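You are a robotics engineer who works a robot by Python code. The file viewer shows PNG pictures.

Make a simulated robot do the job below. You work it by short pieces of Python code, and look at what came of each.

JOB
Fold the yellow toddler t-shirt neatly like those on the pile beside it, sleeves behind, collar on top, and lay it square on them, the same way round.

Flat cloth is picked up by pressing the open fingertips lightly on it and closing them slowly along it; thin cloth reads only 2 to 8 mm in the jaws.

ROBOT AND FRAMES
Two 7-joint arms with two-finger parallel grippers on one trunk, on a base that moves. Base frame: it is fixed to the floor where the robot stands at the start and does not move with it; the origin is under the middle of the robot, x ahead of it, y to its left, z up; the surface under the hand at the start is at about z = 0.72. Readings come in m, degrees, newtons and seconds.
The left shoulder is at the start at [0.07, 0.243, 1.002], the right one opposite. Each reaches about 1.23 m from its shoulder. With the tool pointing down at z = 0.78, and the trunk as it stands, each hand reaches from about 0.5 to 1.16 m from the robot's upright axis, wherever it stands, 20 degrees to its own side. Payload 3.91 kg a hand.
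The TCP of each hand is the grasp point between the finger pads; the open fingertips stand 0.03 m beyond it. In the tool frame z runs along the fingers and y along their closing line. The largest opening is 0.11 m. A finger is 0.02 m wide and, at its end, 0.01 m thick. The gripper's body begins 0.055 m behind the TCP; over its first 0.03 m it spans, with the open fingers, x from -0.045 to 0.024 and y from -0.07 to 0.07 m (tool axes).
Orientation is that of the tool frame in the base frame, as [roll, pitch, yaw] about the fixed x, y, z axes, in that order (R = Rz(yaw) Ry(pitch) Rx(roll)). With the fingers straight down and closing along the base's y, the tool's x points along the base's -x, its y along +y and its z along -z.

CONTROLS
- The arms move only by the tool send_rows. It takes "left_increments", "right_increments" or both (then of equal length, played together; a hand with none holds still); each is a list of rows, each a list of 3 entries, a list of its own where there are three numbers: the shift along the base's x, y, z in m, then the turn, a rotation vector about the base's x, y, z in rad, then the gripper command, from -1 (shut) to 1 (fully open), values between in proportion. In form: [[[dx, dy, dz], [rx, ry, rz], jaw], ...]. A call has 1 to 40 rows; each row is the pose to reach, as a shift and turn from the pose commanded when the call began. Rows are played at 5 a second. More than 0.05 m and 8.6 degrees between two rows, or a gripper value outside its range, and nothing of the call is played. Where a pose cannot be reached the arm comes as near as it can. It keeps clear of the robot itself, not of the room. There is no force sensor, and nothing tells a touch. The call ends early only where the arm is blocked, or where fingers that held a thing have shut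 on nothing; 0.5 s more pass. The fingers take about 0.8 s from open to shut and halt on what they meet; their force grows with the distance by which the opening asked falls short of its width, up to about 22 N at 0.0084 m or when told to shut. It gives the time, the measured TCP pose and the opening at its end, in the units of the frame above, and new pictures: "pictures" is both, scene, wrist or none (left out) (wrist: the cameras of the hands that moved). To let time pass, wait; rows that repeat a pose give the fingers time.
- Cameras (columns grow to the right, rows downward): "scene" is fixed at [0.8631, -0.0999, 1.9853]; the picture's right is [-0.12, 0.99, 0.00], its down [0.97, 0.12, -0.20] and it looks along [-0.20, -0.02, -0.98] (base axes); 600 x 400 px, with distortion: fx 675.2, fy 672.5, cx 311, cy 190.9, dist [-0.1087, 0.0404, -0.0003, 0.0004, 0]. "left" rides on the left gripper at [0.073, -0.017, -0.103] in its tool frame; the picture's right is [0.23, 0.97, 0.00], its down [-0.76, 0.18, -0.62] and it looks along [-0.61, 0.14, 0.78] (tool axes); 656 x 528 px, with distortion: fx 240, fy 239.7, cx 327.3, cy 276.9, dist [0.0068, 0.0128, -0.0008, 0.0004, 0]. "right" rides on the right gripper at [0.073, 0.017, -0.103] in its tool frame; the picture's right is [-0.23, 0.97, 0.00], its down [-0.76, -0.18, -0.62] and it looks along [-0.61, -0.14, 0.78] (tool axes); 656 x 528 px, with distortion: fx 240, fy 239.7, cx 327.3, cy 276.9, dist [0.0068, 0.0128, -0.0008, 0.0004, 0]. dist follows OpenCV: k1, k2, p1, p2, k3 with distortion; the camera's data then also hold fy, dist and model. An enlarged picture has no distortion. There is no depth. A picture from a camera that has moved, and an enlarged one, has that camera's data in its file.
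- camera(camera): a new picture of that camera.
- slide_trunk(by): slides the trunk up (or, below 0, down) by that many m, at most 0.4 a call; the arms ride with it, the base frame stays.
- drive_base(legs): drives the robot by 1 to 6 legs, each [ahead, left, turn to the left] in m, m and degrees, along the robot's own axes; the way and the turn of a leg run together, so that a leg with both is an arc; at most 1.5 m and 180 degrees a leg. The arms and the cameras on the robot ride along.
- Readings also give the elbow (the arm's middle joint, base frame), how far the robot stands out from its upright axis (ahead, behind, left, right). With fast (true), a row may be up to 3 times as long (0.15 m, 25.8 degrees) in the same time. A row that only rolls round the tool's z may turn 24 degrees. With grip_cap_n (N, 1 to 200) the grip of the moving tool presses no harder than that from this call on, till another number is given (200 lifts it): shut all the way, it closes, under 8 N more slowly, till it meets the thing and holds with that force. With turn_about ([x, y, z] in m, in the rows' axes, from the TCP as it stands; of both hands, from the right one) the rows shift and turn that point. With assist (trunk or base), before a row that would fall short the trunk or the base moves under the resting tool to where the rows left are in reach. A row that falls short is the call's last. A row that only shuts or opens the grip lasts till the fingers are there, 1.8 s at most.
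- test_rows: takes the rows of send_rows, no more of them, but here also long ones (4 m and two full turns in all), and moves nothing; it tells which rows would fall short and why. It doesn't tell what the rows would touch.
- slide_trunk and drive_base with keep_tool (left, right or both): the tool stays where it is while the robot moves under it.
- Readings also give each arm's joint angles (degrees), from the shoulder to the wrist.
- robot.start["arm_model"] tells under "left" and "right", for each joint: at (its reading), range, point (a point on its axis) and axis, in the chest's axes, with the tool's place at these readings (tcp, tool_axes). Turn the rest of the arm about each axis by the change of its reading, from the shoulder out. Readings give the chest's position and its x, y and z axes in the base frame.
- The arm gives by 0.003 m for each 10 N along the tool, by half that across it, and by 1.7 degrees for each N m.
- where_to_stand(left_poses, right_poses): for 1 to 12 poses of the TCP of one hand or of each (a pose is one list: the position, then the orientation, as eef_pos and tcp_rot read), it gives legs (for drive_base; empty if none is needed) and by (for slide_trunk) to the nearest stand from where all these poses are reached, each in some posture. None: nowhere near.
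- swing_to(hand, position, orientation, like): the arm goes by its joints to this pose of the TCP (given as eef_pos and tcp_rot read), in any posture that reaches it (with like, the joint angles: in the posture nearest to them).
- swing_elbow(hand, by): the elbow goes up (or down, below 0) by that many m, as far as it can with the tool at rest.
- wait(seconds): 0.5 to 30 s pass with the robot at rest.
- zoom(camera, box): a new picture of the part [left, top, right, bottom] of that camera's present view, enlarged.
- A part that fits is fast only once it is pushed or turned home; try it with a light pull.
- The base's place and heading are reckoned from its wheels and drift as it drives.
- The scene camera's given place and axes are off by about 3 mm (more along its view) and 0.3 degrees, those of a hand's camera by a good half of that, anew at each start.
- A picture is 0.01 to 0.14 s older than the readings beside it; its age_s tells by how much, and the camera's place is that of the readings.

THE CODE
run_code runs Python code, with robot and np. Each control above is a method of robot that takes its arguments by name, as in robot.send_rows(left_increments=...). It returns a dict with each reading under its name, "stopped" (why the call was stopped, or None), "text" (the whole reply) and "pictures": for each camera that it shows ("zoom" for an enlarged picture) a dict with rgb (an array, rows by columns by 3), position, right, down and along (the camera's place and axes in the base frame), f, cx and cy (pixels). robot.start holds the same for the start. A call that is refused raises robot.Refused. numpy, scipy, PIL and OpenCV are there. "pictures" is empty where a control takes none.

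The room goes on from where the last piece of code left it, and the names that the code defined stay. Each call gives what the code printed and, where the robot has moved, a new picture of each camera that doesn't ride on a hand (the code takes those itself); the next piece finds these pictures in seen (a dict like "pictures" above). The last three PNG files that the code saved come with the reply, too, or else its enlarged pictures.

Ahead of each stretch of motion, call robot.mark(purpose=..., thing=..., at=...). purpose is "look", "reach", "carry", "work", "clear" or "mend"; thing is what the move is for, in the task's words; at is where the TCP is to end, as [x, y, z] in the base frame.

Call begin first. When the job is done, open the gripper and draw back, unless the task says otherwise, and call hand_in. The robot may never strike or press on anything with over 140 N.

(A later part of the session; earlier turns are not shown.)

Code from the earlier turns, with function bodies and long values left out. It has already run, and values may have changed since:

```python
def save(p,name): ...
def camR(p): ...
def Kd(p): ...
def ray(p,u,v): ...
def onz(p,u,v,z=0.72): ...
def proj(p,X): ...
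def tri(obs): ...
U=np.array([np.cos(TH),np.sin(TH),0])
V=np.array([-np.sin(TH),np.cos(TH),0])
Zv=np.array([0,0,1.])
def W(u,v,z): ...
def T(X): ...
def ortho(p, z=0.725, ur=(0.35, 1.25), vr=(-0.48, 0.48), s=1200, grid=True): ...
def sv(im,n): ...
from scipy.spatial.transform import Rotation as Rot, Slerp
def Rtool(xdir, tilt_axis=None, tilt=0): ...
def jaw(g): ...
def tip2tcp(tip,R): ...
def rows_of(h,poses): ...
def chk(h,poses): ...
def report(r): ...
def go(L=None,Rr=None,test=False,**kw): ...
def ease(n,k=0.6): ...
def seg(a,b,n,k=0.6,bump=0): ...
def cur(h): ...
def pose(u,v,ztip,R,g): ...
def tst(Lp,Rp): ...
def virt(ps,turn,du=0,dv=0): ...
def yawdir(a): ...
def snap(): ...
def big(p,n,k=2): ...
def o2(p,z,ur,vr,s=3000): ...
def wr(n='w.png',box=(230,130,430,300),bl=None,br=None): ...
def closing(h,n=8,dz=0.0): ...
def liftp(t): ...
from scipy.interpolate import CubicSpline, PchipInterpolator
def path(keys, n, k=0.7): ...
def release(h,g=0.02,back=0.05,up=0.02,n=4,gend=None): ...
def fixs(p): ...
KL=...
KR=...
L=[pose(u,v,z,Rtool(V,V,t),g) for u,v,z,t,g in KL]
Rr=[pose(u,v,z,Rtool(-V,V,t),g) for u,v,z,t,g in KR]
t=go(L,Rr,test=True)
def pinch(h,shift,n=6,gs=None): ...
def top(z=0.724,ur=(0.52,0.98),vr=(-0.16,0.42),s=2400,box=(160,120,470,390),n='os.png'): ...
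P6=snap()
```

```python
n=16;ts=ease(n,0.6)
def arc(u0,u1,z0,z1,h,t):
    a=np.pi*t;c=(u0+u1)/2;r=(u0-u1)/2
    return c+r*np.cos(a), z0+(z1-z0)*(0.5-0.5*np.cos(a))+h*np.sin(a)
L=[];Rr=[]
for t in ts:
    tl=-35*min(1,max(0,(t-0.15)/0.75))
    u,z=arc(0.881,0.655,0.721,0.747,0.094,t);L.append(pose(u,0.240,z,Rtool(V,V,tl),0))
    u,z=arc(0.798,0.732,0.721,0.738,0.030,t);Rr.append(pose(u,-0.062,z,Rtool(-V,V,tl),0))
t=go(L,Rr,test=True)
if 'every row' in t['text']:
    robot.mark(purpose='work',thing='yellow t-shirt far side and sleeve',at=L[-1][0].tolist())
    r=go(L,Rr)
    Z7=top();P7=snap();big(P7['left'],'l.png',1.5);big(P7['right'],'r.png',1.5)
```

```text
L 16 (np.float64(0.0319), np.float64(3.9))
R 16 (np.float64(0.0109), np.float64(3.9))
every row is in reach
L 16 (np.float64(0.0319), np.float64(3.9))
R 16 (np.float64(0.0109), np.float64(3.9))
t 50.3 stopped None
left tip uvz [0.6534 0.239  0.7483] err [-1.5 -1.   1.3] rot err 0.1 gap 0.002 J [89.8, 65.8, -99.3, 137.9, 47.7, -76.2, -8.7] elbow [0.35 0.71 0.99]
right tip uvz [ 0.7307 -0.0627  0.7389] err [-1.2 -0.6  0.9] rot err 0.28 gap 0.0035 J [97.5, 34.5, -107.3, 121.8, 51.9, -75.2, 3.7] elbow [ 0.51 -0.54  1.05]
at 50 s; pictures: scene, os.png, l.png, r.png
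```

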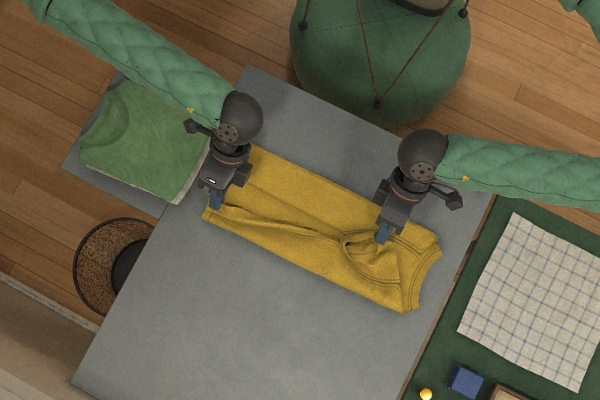

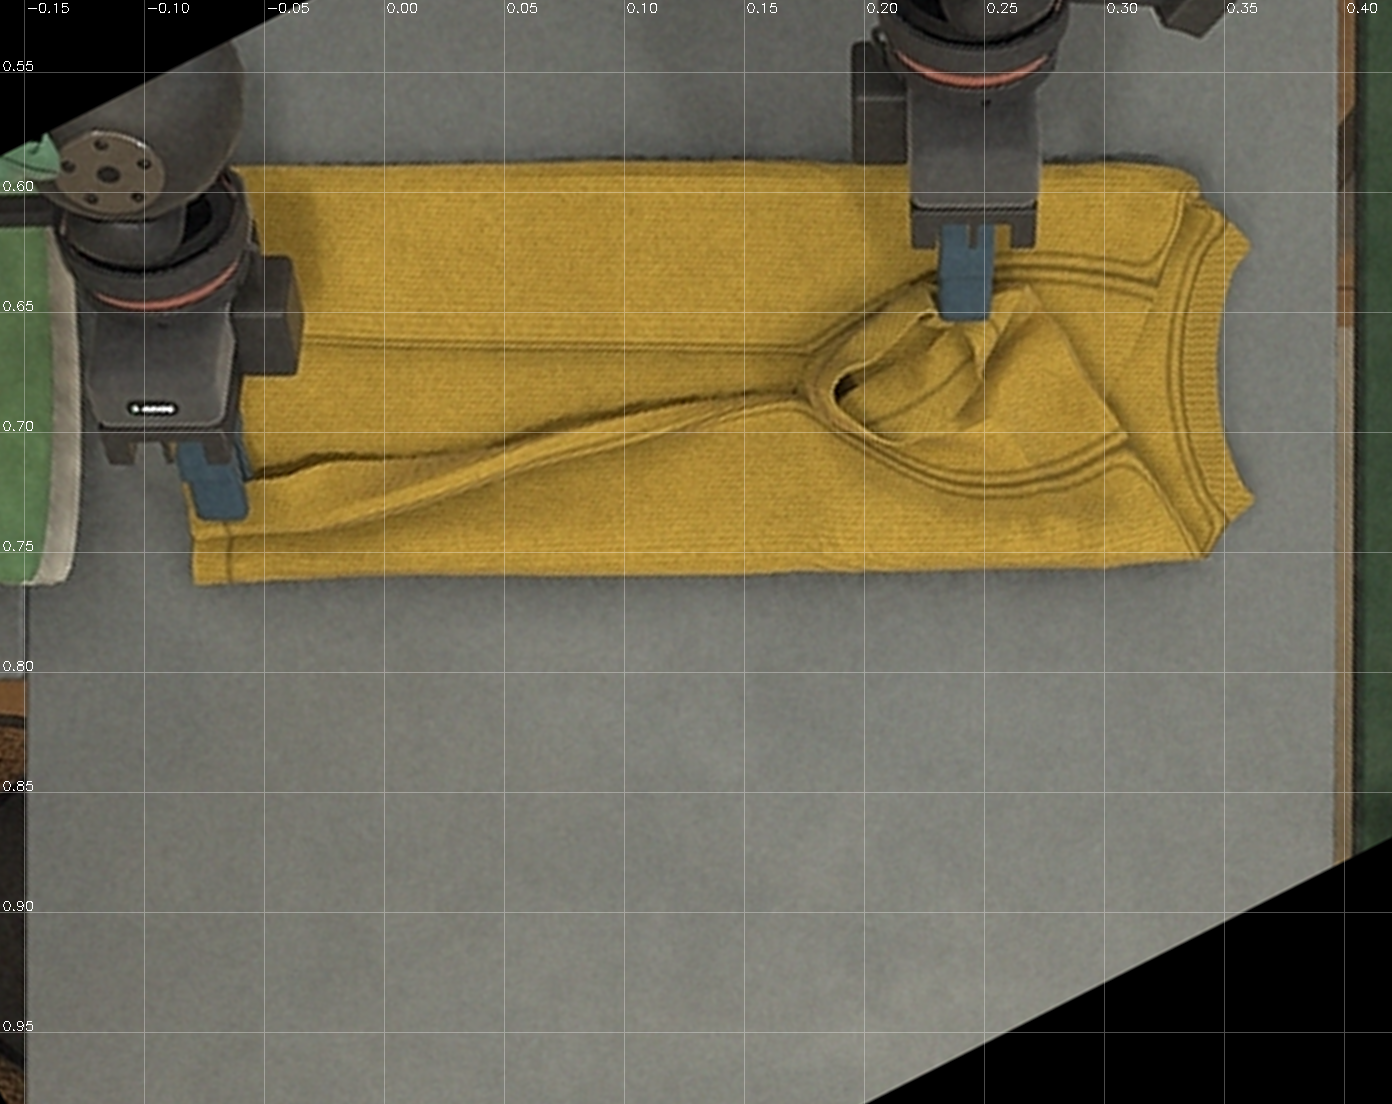

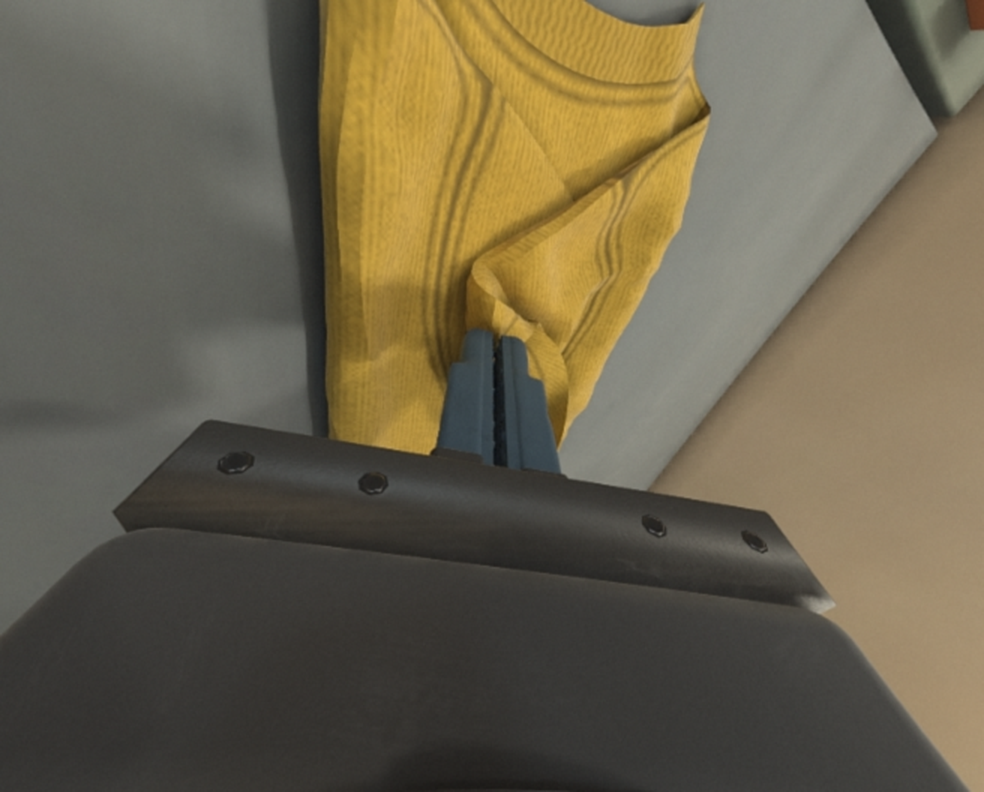

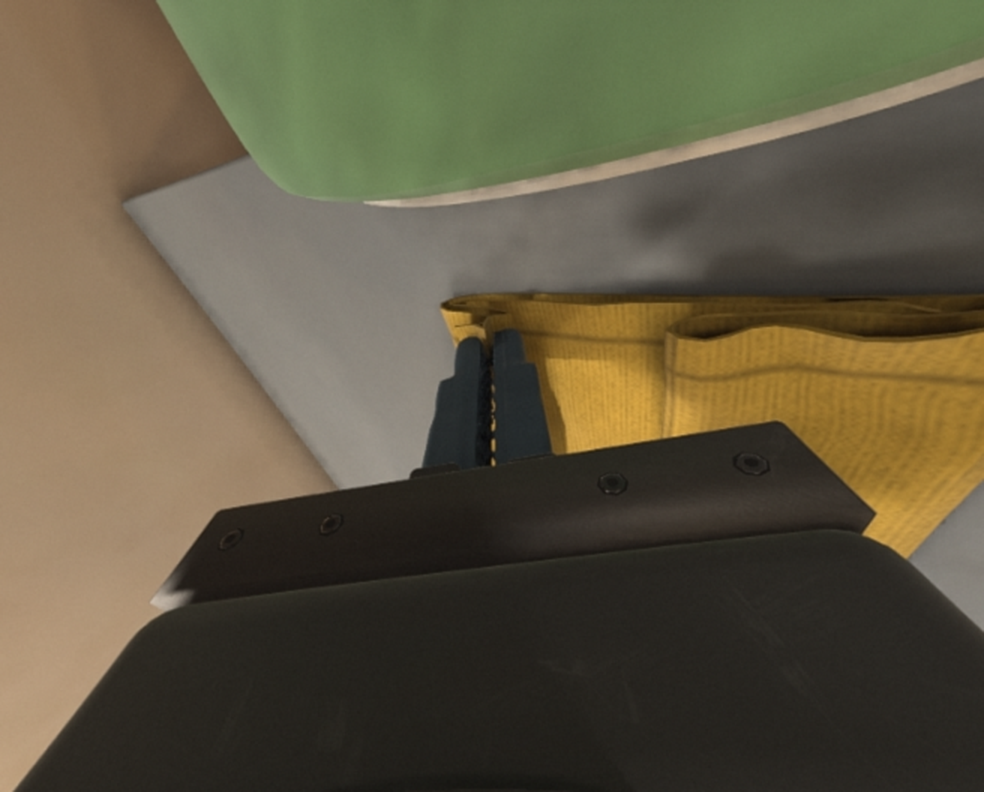

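```python
ks=[(0,0.002,-35,0.024),(-0.012,0.005,-35,0.024),(-0.028,0.012,-33,0.024),(-0.045,0.024,-29,0.024),(-0.058,0.042,-23,0.024),(-0.064,0.064,-16,0.024)]
L=[pose(0.655+du,0.240,0.747+dz,Rtool(V,V,t),g) for du,dz,t,g in ks]
Rr=[pose(0.732+du,-0.062,0.738+dz,Rtool(-V,V,t),g) for du,dz,t,g in ks]
t=go(L,Rr,test=True)
if 'every row' in t['text']:
    robot.mark(purpose='clear',thing='yellow t-shirt',at=L[-1][0].tolist())
    r=go(L,Rr)
    Z8=top();P8=snap();big(P8['left'],'l.png',1.5);big(P8['right'],'r.png',1.5)
```

```text
L 6 (np.float64(0.0234), np.float64(7.0))
R 6 (np.float64(0.0234), np.float64(7.0))
every row is in reach
L 6 (np.float64(0.0234), np.float64(7.0))
R 6 (np.float64(0.0234), np.float64(7.0))
t 52.1 stopped None
left tip uvz [0.5897 0.2387 0.8129] err [-1.2 -1.3  2. ] rot err 0.14 gap 0.0242 J [98.1, 66.0, -94.8, 138.2, 78.2, -85.1, -14.9] elbow [0.35 0.71 1.03]
right tip uvz [ 0.6664 -0.0631  0.8027] err [-1.5 -1.2  0.8] rot err 0.17 gap 0.0234 J [102.3, 35.8, -101.4, 122.4, 79.8, -79.4, -4.5] elbow [ 0.5  -0.55  1.09]
at 52 s; pictures: scene, os.png, l.png, r.png
```

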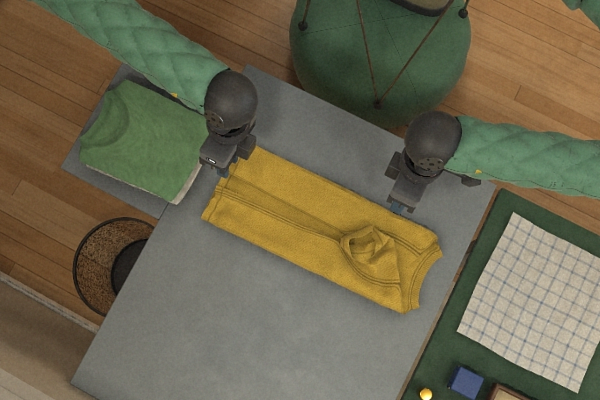

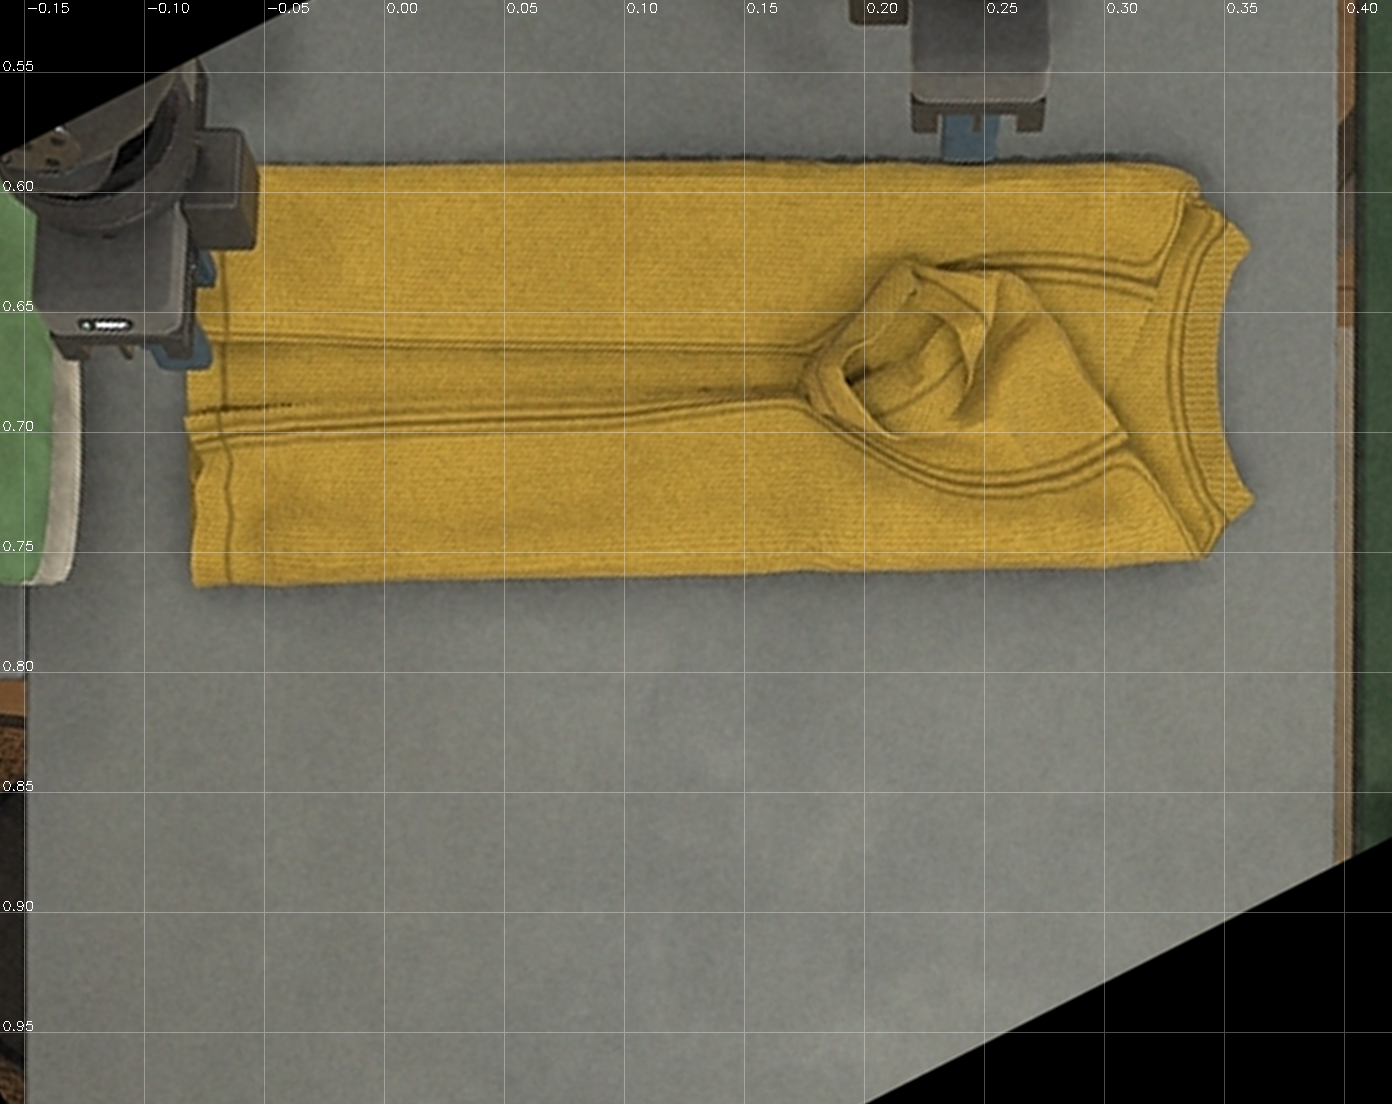

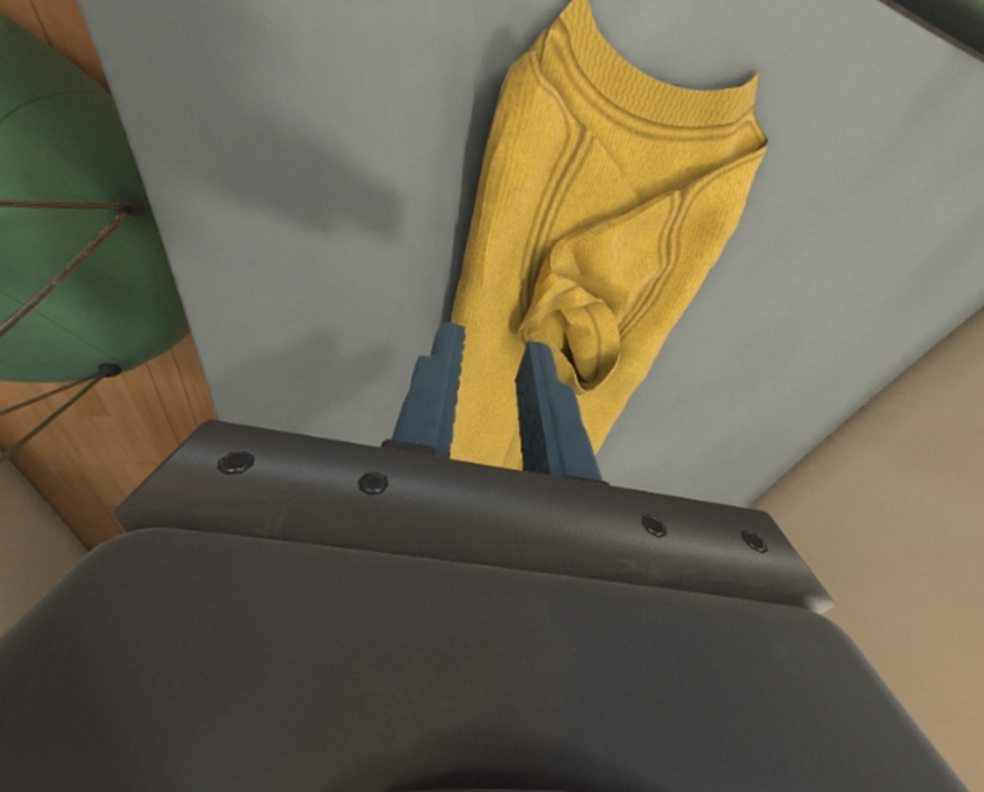

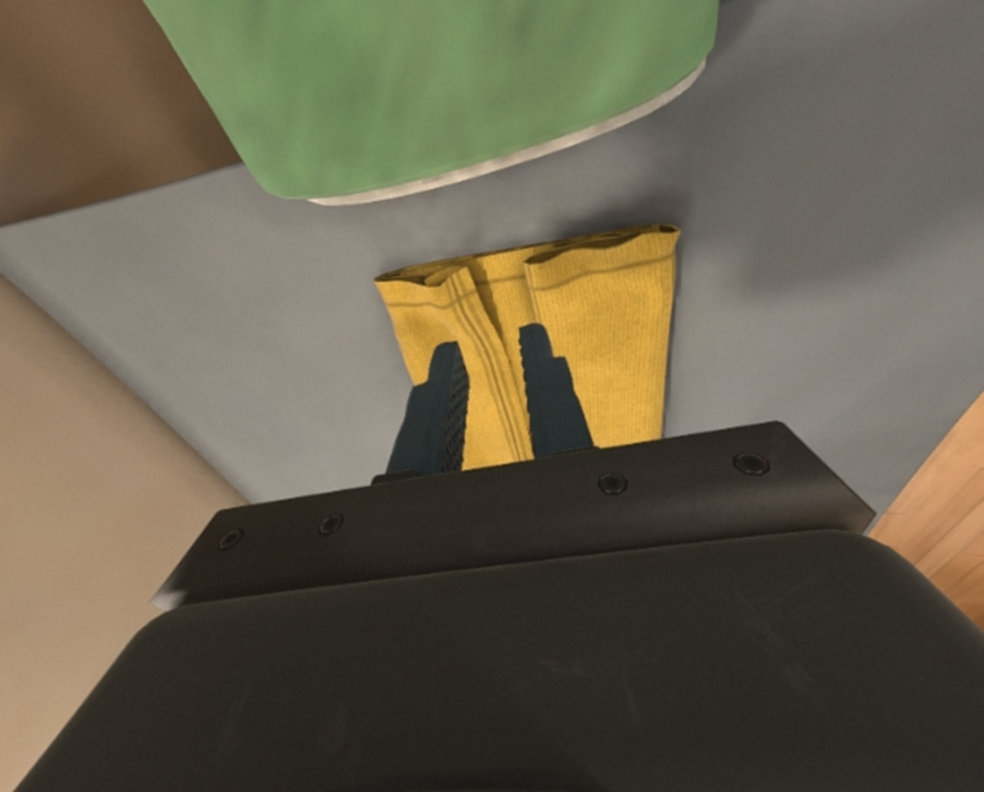

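```python
ZL=robot.zoom(camera='left',box=[325,140,435,280])['pictures']['zoom'];big(ZL,'zl.png',2)
ZS2=fixs(robot.zoom(camera='scene',box=[320,210,420,290])['pictures']['zoom']);big(ZS2,'zs.png',2.2)
sv(ortho(ZS2,0.745,(0.60,0.76),(0.14,0.34),6000),'os.png')
```

```text
at 52 s; pictures: zl.png, zs.png, os.png
```

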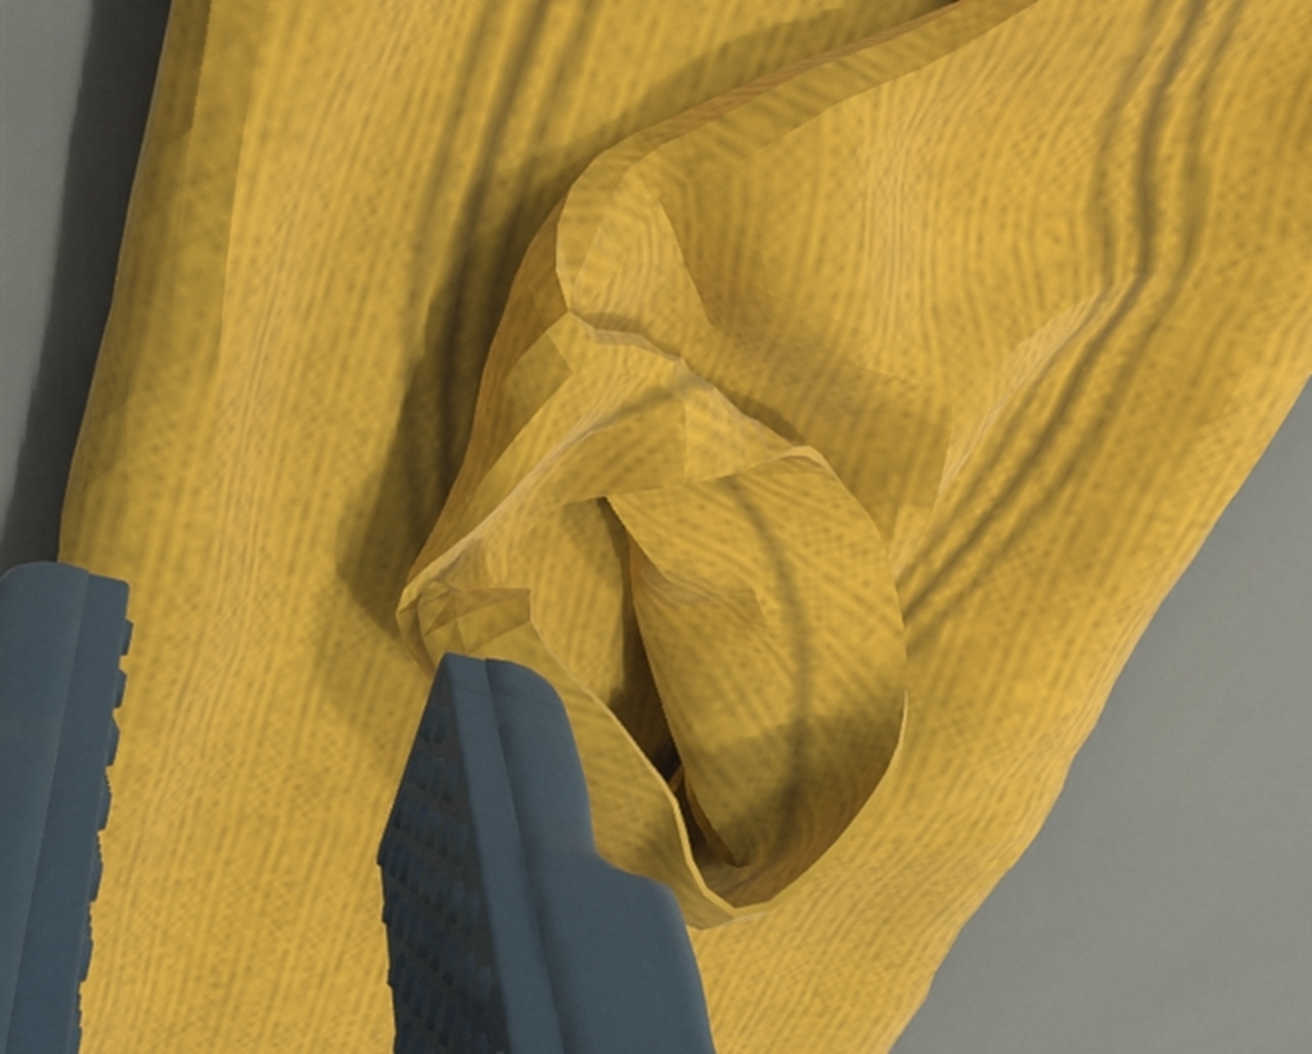

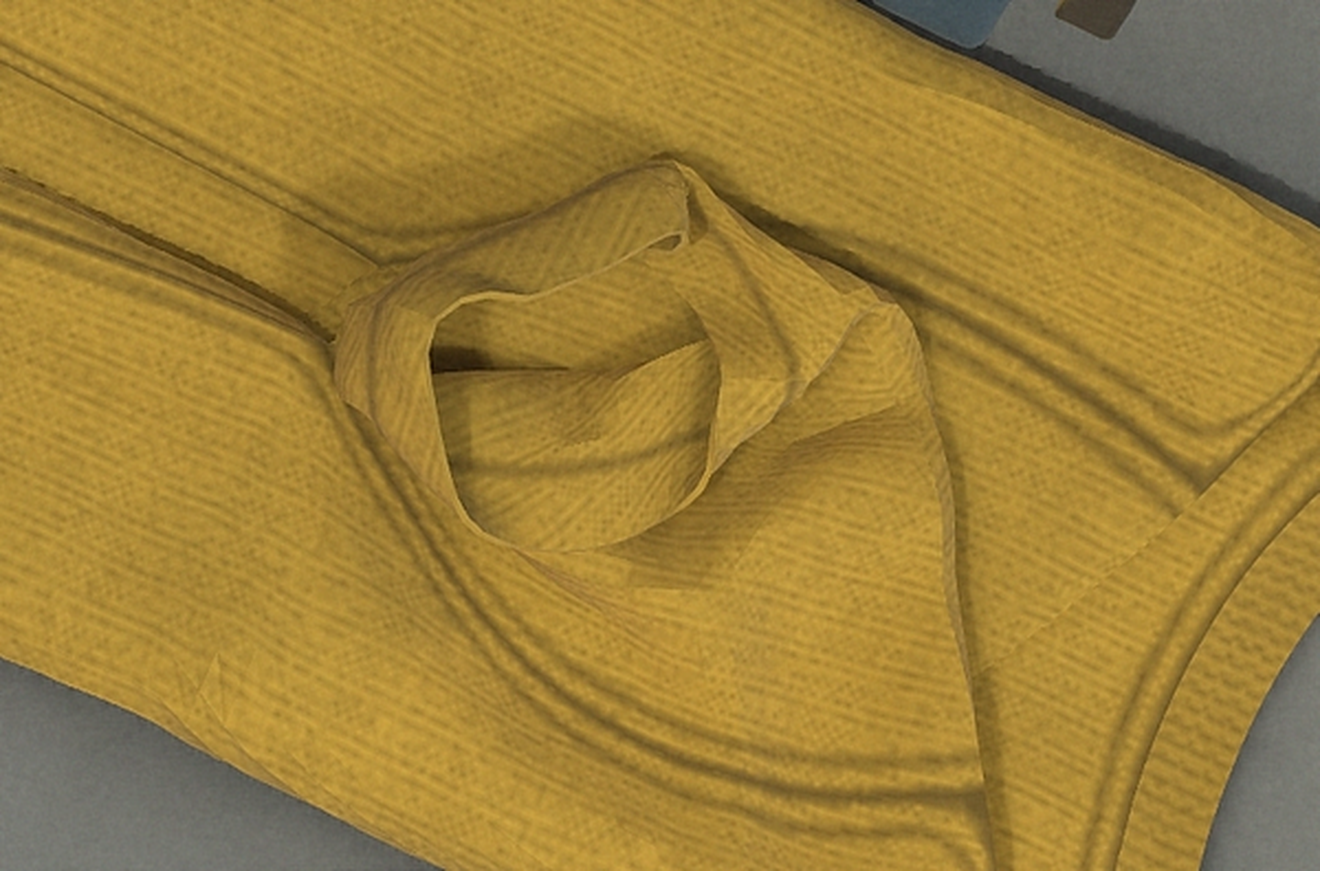

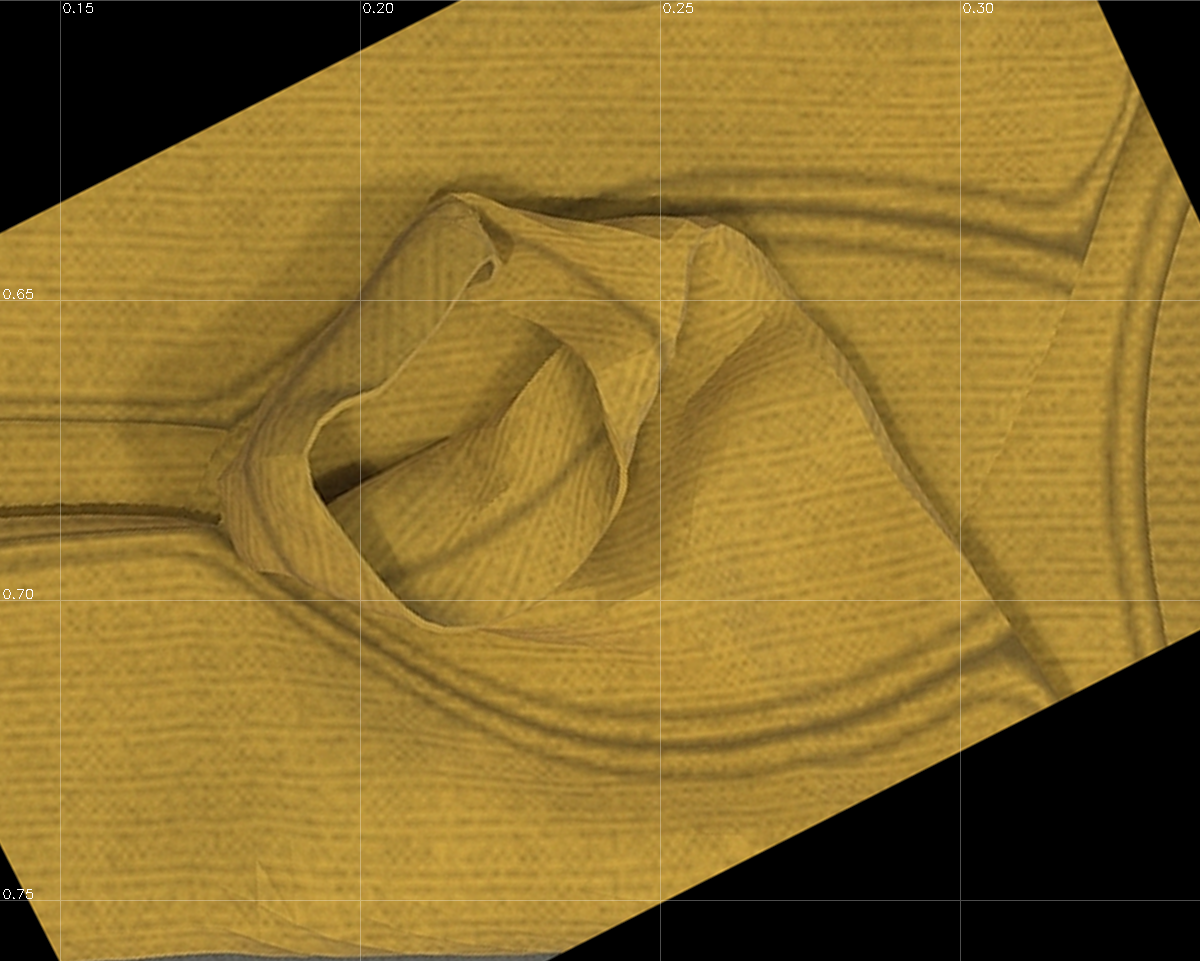

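```python
def tz(a,b):
    X,e=tri([(ZL,a[0]/2-.25,a[1]/2-.25),(ZS2,b[0]/2.2-.27,b[1]/2.2-.27)]);return np.round(T(X),4),e
for nm,a,b in [('K1',(815,450),(710,478)),('K2',(570,313),(870,308)),('K3',(400,610),(670,160)),('K4',(530,590),(688,232)),('K5',(735,908),(437,320)),('K6',(905,700),(500,538)),('K7',(682,360),(800,392)),('inner',(608,497),(708,342)),('seam',(1135,290),(730,770)),('edge',(590,165),(918,335))]:
    print(nm,*tz(a,b))
# flat-stack reference: crossing of sleeve seams seen in both full pictures
X,e=tri([(P8['left'],684/1.5,190/1.5),(ZS2,983/2.2,785/2.2)]);print('shoulder pt',T(X),e)
X,e=tri([(P8['left'],652/1.5,200/1.5),(ZS2,978/2.2,668/2.2)]);print('cross',T(X),e)
```

```text
K1 [0.6796 0.2455 0.7485] [[-3.0, 3.6], [2.0, 2.1]]
K2 [0.6409 0.2571 0.7484] [[-2.7, 3.5], [1.6, 1.8]]
K3 [0.6333 0.2162 0.7433] [[-5.5, 5.5], [2.4, 4.5]]
K4 [0.6447 0.2245 0.7525] [[-6.4, 6.8], [3.1, 5.0]]
K5 [0.6798 0.1922 0.7712] [[-3.4, 3.1], [1.6, 2.8]]
K6 [0.7053 0.217  0.7552] [[-0.1, 0.1], [0.2, 0.0]]
K7 [0.6589 0.2529 0.7454] [[-2.8, 3.6], [1.8, 2.0]]
inner [0.6577 0.2347 0.7426] [[-1.5, 1.7], [0.9, 1.1]]
seam [0.7214 0.2694 0.7416] [[-0.0, -0.1], [0.1, -0.1]]
edge [0.6408 0.2688 0.7412] [[-8.3, 12.7], [5.7, 5.8]]
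shoulder pt [0.70464236 0.30885679 0.74413282] [[-0.1, 0.1], [0.3, 0.1]]
cross [0.68730806 0.30040381 0.74434877] [[-0.7, 1.2], [2.1, 1.3]]
at 52 s; pictures: none, as the robot has not moved
```

```python
def spline_poses(keys,n,k=0.8,wrot=0.1):
    # keys: list of (tip uvz, Rotation, gap)
    tips=np.array([x[0] for x in keys],float);Rs=Rot.concatenate([x[1] for x in keys]);gs=np.array([x[2] for x in keys])
    dl=np.linalg.norm(np.diff(tips,axis=0),axis=1);da=(Rs[1:]*Rs[:-1].inv()).magnitude()
    d=np.r_[0,np.cumsum(np.hypot(dl,da*wrot))];d/=d[-1]
    t=np.clip(ease(n,k),0,1);Pp=PchipInterpolator(d,tips)(t);S=Slerp(d,Rs)(t);G=np.interp(t,d,gs)
    return [pose(*Pp[i],S[i],G[i]) for i in range(n)]
def key(h):
    p,R,g=cur(h);return (T(p+R.apply([0,0,.03])),R,g)
Rm=Rtool(U,V,12)
L=spline_poses([key('left'),((0.64,0.243,0.805),Rtool(yawdir(35),V,0),0.03),((0.674,0.245,0.772),Rm,0.034),((0.671,0.245,0.7375),Rm,0.034)],17,0.5,0.15)
t=go(L,None,test=True)
if 'every row' in t['text']:
    robot.mark(purpose='mend',thing='yellow t-shirt sleeve cuff',at=L[-1][0].tolist())
    r=go(L,None)
    ZL2=robot.zoom(camera='left',box=[230,130,430,300])['pictures']['zoom'];big(ZL2,'zl.png',2)
```

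```text
L 17 (np.float64(0.0137), np.float64(8.13))
every row is in reach
L 17 (np.float64(0.0137), np.float64(8.13))
t 55.8 stopped None
left tip uvz [0.6697 0.2443 0.7392] err [-1.2 -0.5  1.7] rot err 0.48 gap 0.0331 J [91.7, 56.5, -96.7, 114.1, 98.9, -90.6, -120.6] elbow [0.43 0.66 1.01]
right tip uvz [ 0.6665 -0.0629  0.8026] err [-1.5 -1.   0.6] rot err 0.1 gap 0.0234 J [102.3, 35.8, -101.5, 122.5, 79.6, -79.4, -4.3] elbow [ 0.5  -0.55  1.09]
at 56 s; pictures: scene, zl.png
```

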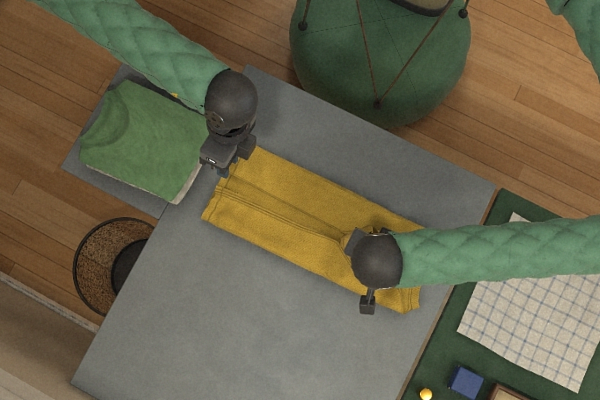

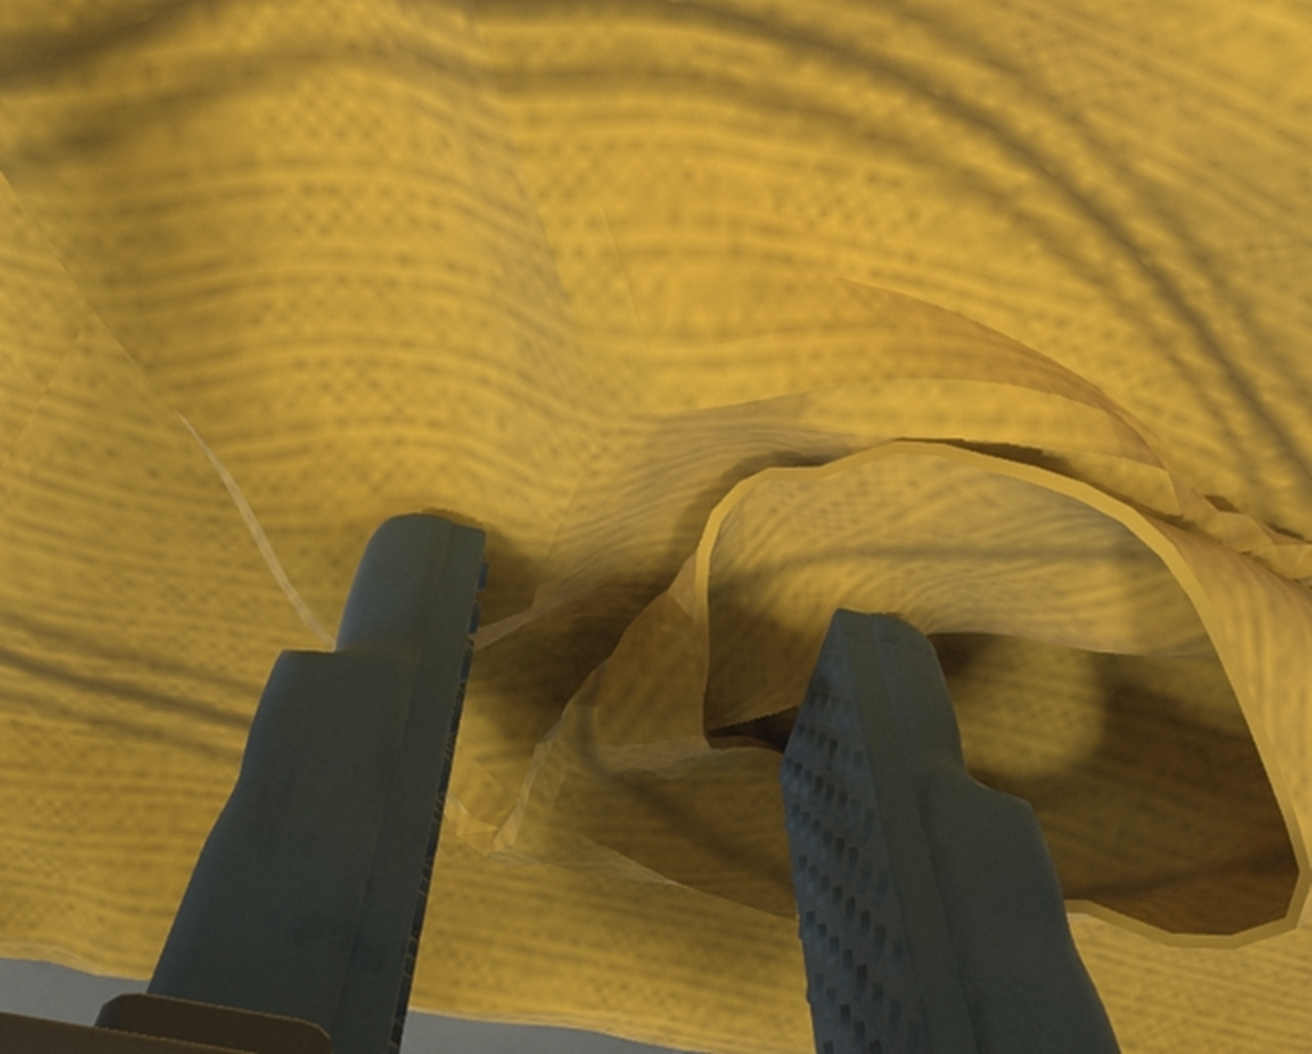

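```python
r=go(pinch('left',0.002*Zv,n=4),None)
ZL2=robot.zoom(camera='left',box=[230,130,430,300])['pictures']['zoom'];big(ZL2,'zl.png',2)
```

```text
L 5 (np.float64(0.0005), 0)
t 62.5 stopped None
left tip uvz [0.6701 0.2445 0.7408] err [-0.9 -0.4  1.3] rot err 0.25 gap 0.0023 J [91.8, 56.5, -96.6, 114.2, 98.8, -90.6, -120.6] elbow [0.43 0.66 1.01]
right tip uvz [ 0.6665 -0.063   0.8026] err [-1.5 -1.   0.6] rot err 0.1 gap 0.0234 J [102.3, 35.8, -101.5, 122.5, 79.6, -79.4, -4.3] elbow [ 0.5  -0.55  1.09]
at 63 s; pictures: scene, zl.png
```

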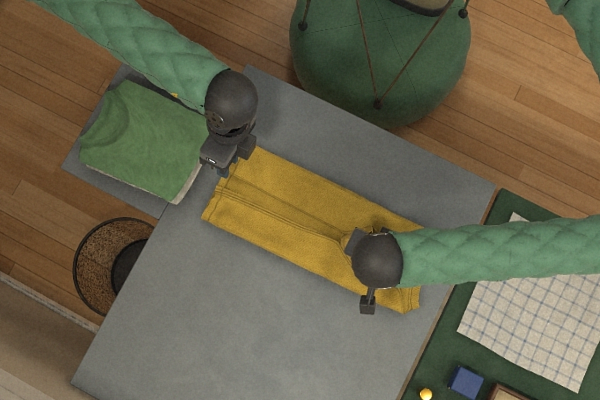

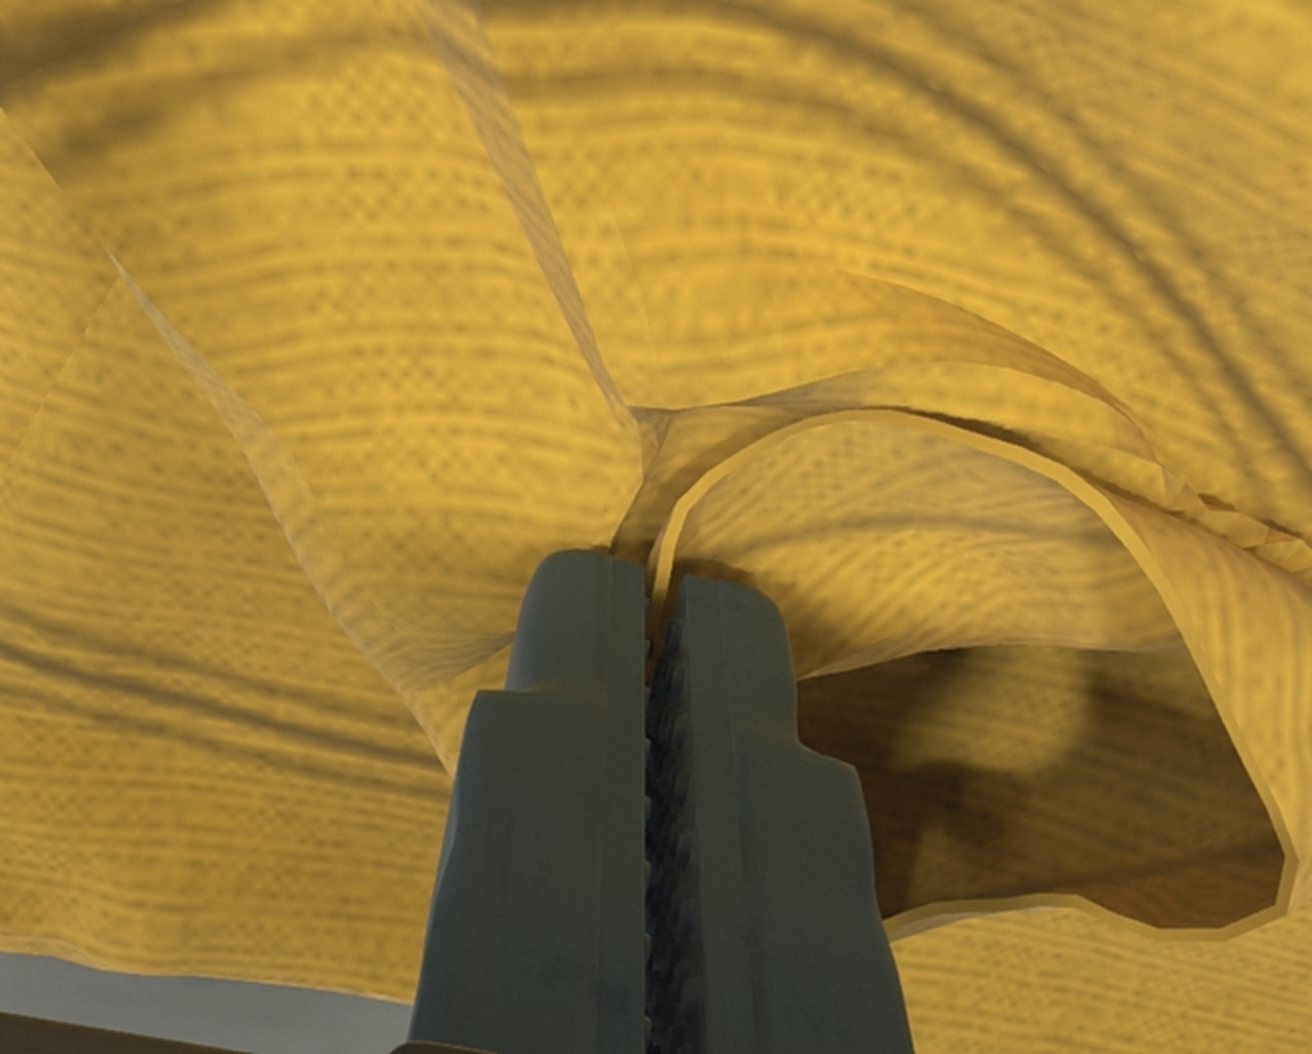

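```python
L=spline_poses([key('left'),((0.662,0.243,0.762),Rtool(U,V,2),0),((0.638,0.238,0.768),Rtool(U,V,-16),0),((0.617,0.234,0.750),Rtool(U,V,-32),0)],10,0.5,0.1)
t=go(L,None,test=True)
if 'every row' in t['text']:
    robot.mark(purpose='mend',thing='yellow t-shirt sleeve cuff',at=L[-1][0].tolist())
    r=go(L,None)
    ZL2=robot.zoom(camera='left',box=[200,90,460,300])['pictures']['zoom'];big(ZL2,'zl.png',2)
    Z9=top(0.74,(0.56,0.80),(0.08,0.40),4000,(290,180,460,330))
```

```text
L 10 (np.float64(0.0124), np.float64(6.24))
every row is in reach
L 10 (np.float64(0.0124), np.float64(6.24))
t 64.9 stopped None
left tip uvz [0.6154 0.2336 0.752 ] err [-1.5 -0.3  2.1] rot err 0.35 gap 0.0023 J [91.1, 66.5, -99.9, 141.4, 51.0, -78.2, -97.2] elbow [0.35 0.71 1.  ]
right tip uvz [ 0.6665 -0.0629  0.8028] err [-1.5 -1.   0.8] rot err 0.1 gap 0.0234 J [102.3, 35.8, -101.4, 122.4, 79.7, -79.4, -4.5] elbow [ 0.5  -0.55  1.09]
at 67 s; pictures: scene, zl.png, os.png
```

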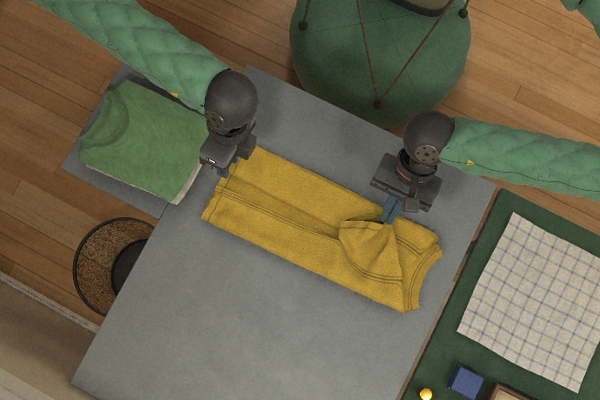

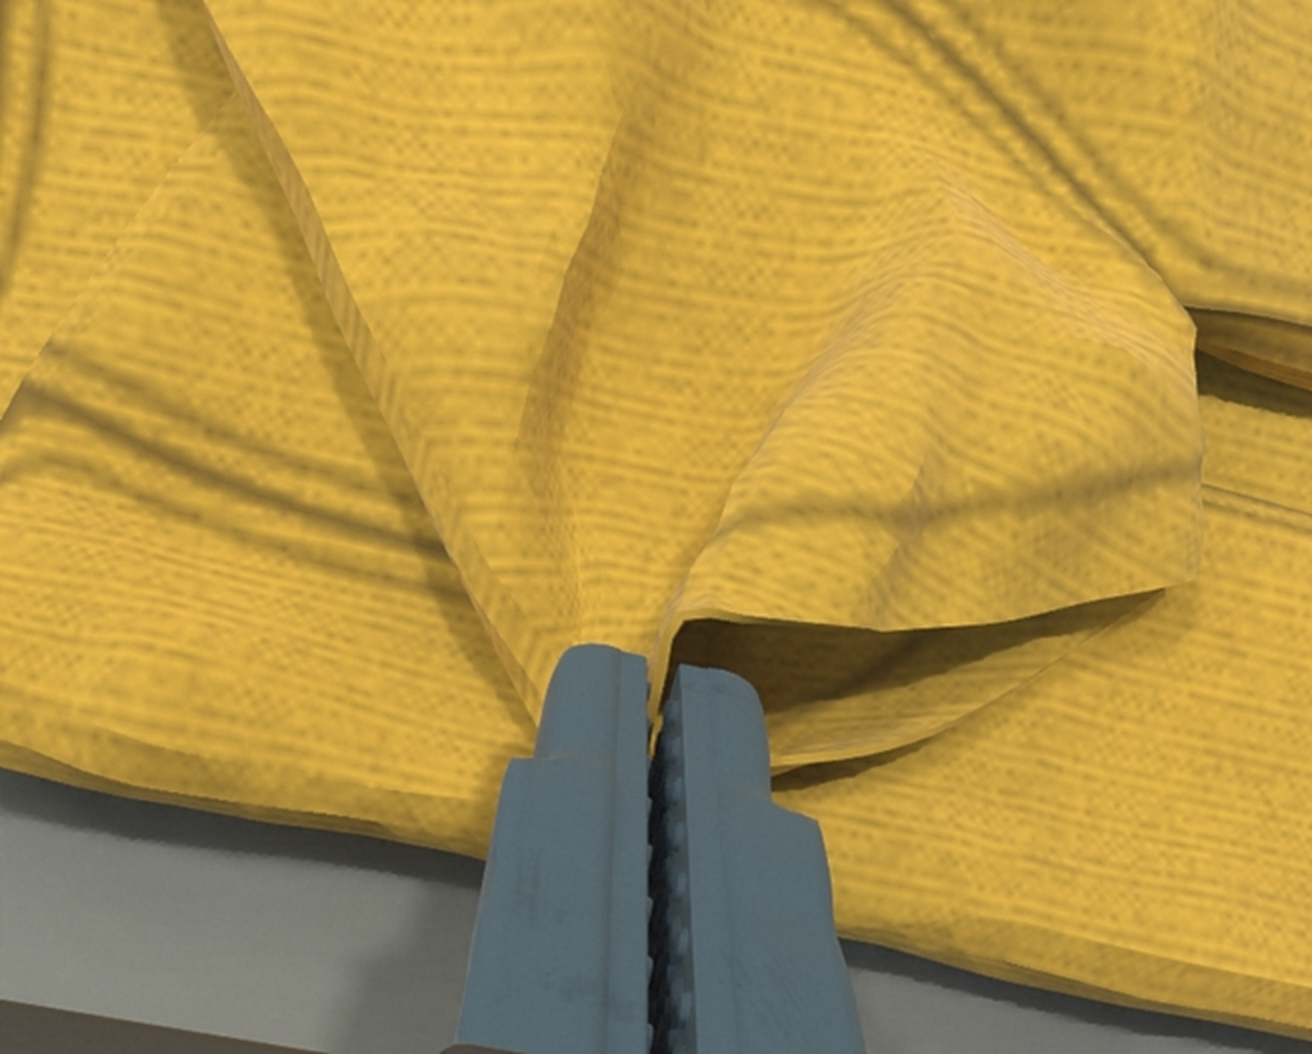

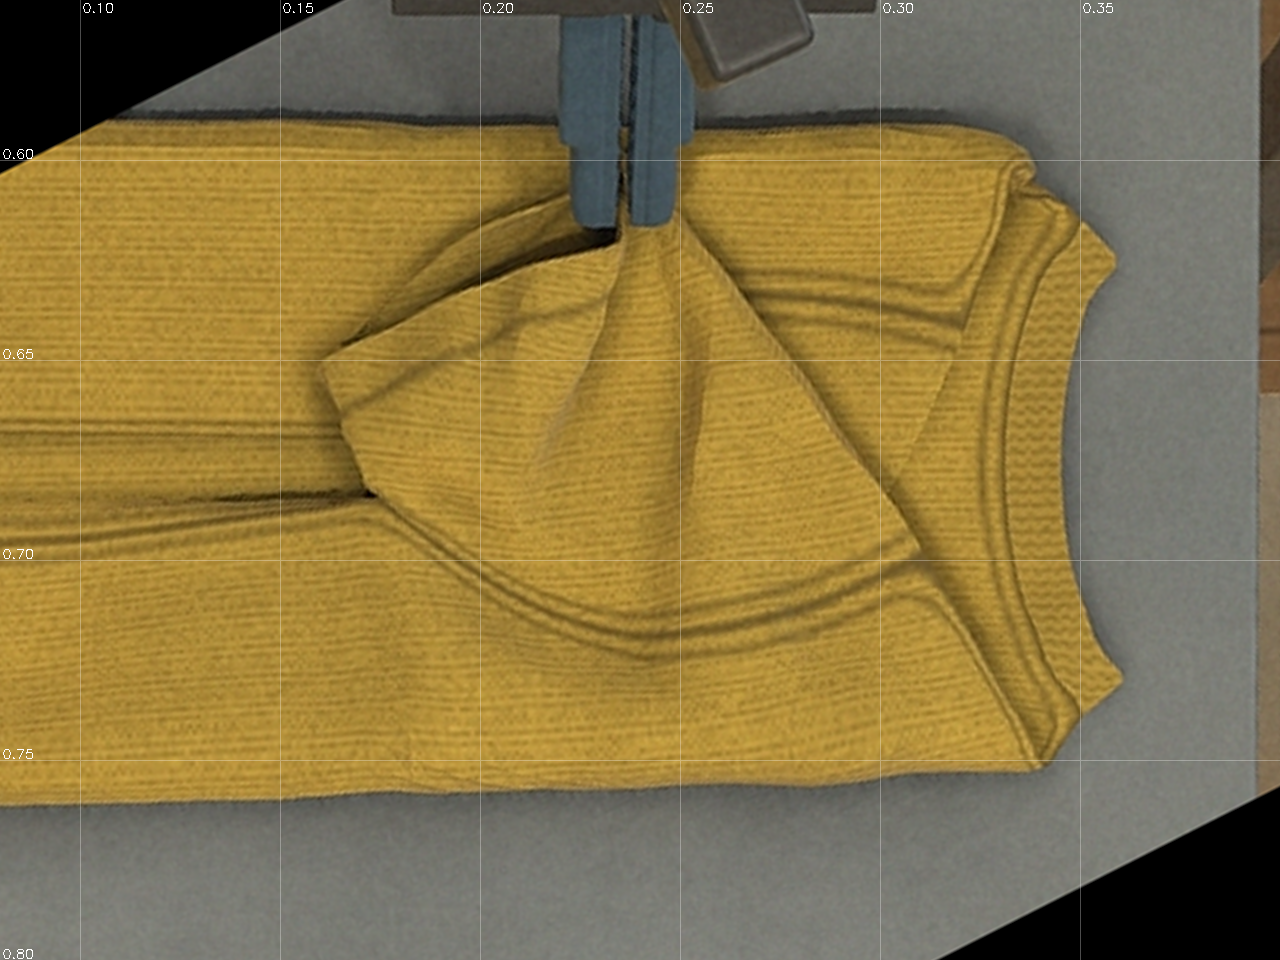

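```python
ks=[(0.617,0.750,-32),(0.606,0.756,-28),(0.596,0.769,-22),(0.592,0.788,-15),(0.596,0.808,-8)]
L=[pose(u,0.234,z,Rtool(U,V,t),0.018) for u,z,t in ks]
t=go(L,None,test=True)
if 'every row' in t['text']:
    robot.mark(purpose='clear',thing='yellow t-shirt sleeve cuff',at=L[-1][0].tolist())
    r=go(L,None)
    P10=snap();big(P10['left'],'l.png',2)
    Z10=top(0.73)
```

```text
L 5 (np.float64(0.0221), np.float64(7.0))
every row is in reach
L 5 (np.float64(0.0221), np.float64(7.0))
t 71.8 stopped None
left tip uvz [0.5953 0.2331 0.8101] err [-0.6 -1.   2.1] rot err 0.14 gap 0.0183 J [97.6, 63.7, -94.1, 133.9, 86.2, -87.2, -107.4] elbow [0.37 0.7  1.03]
right tip uvz [ 0.6667 -0.063   0.8024] err [-1.3 -1.   0.4] rot err 0.1 gap 0.0234 J [102.4, 35.8, -101.4, 122.4, 79.7, -79.4, -4.4] elbow [ 0.5  -0.55  1.09]
at 72 s; pictures: scene, l.png, os.png
```

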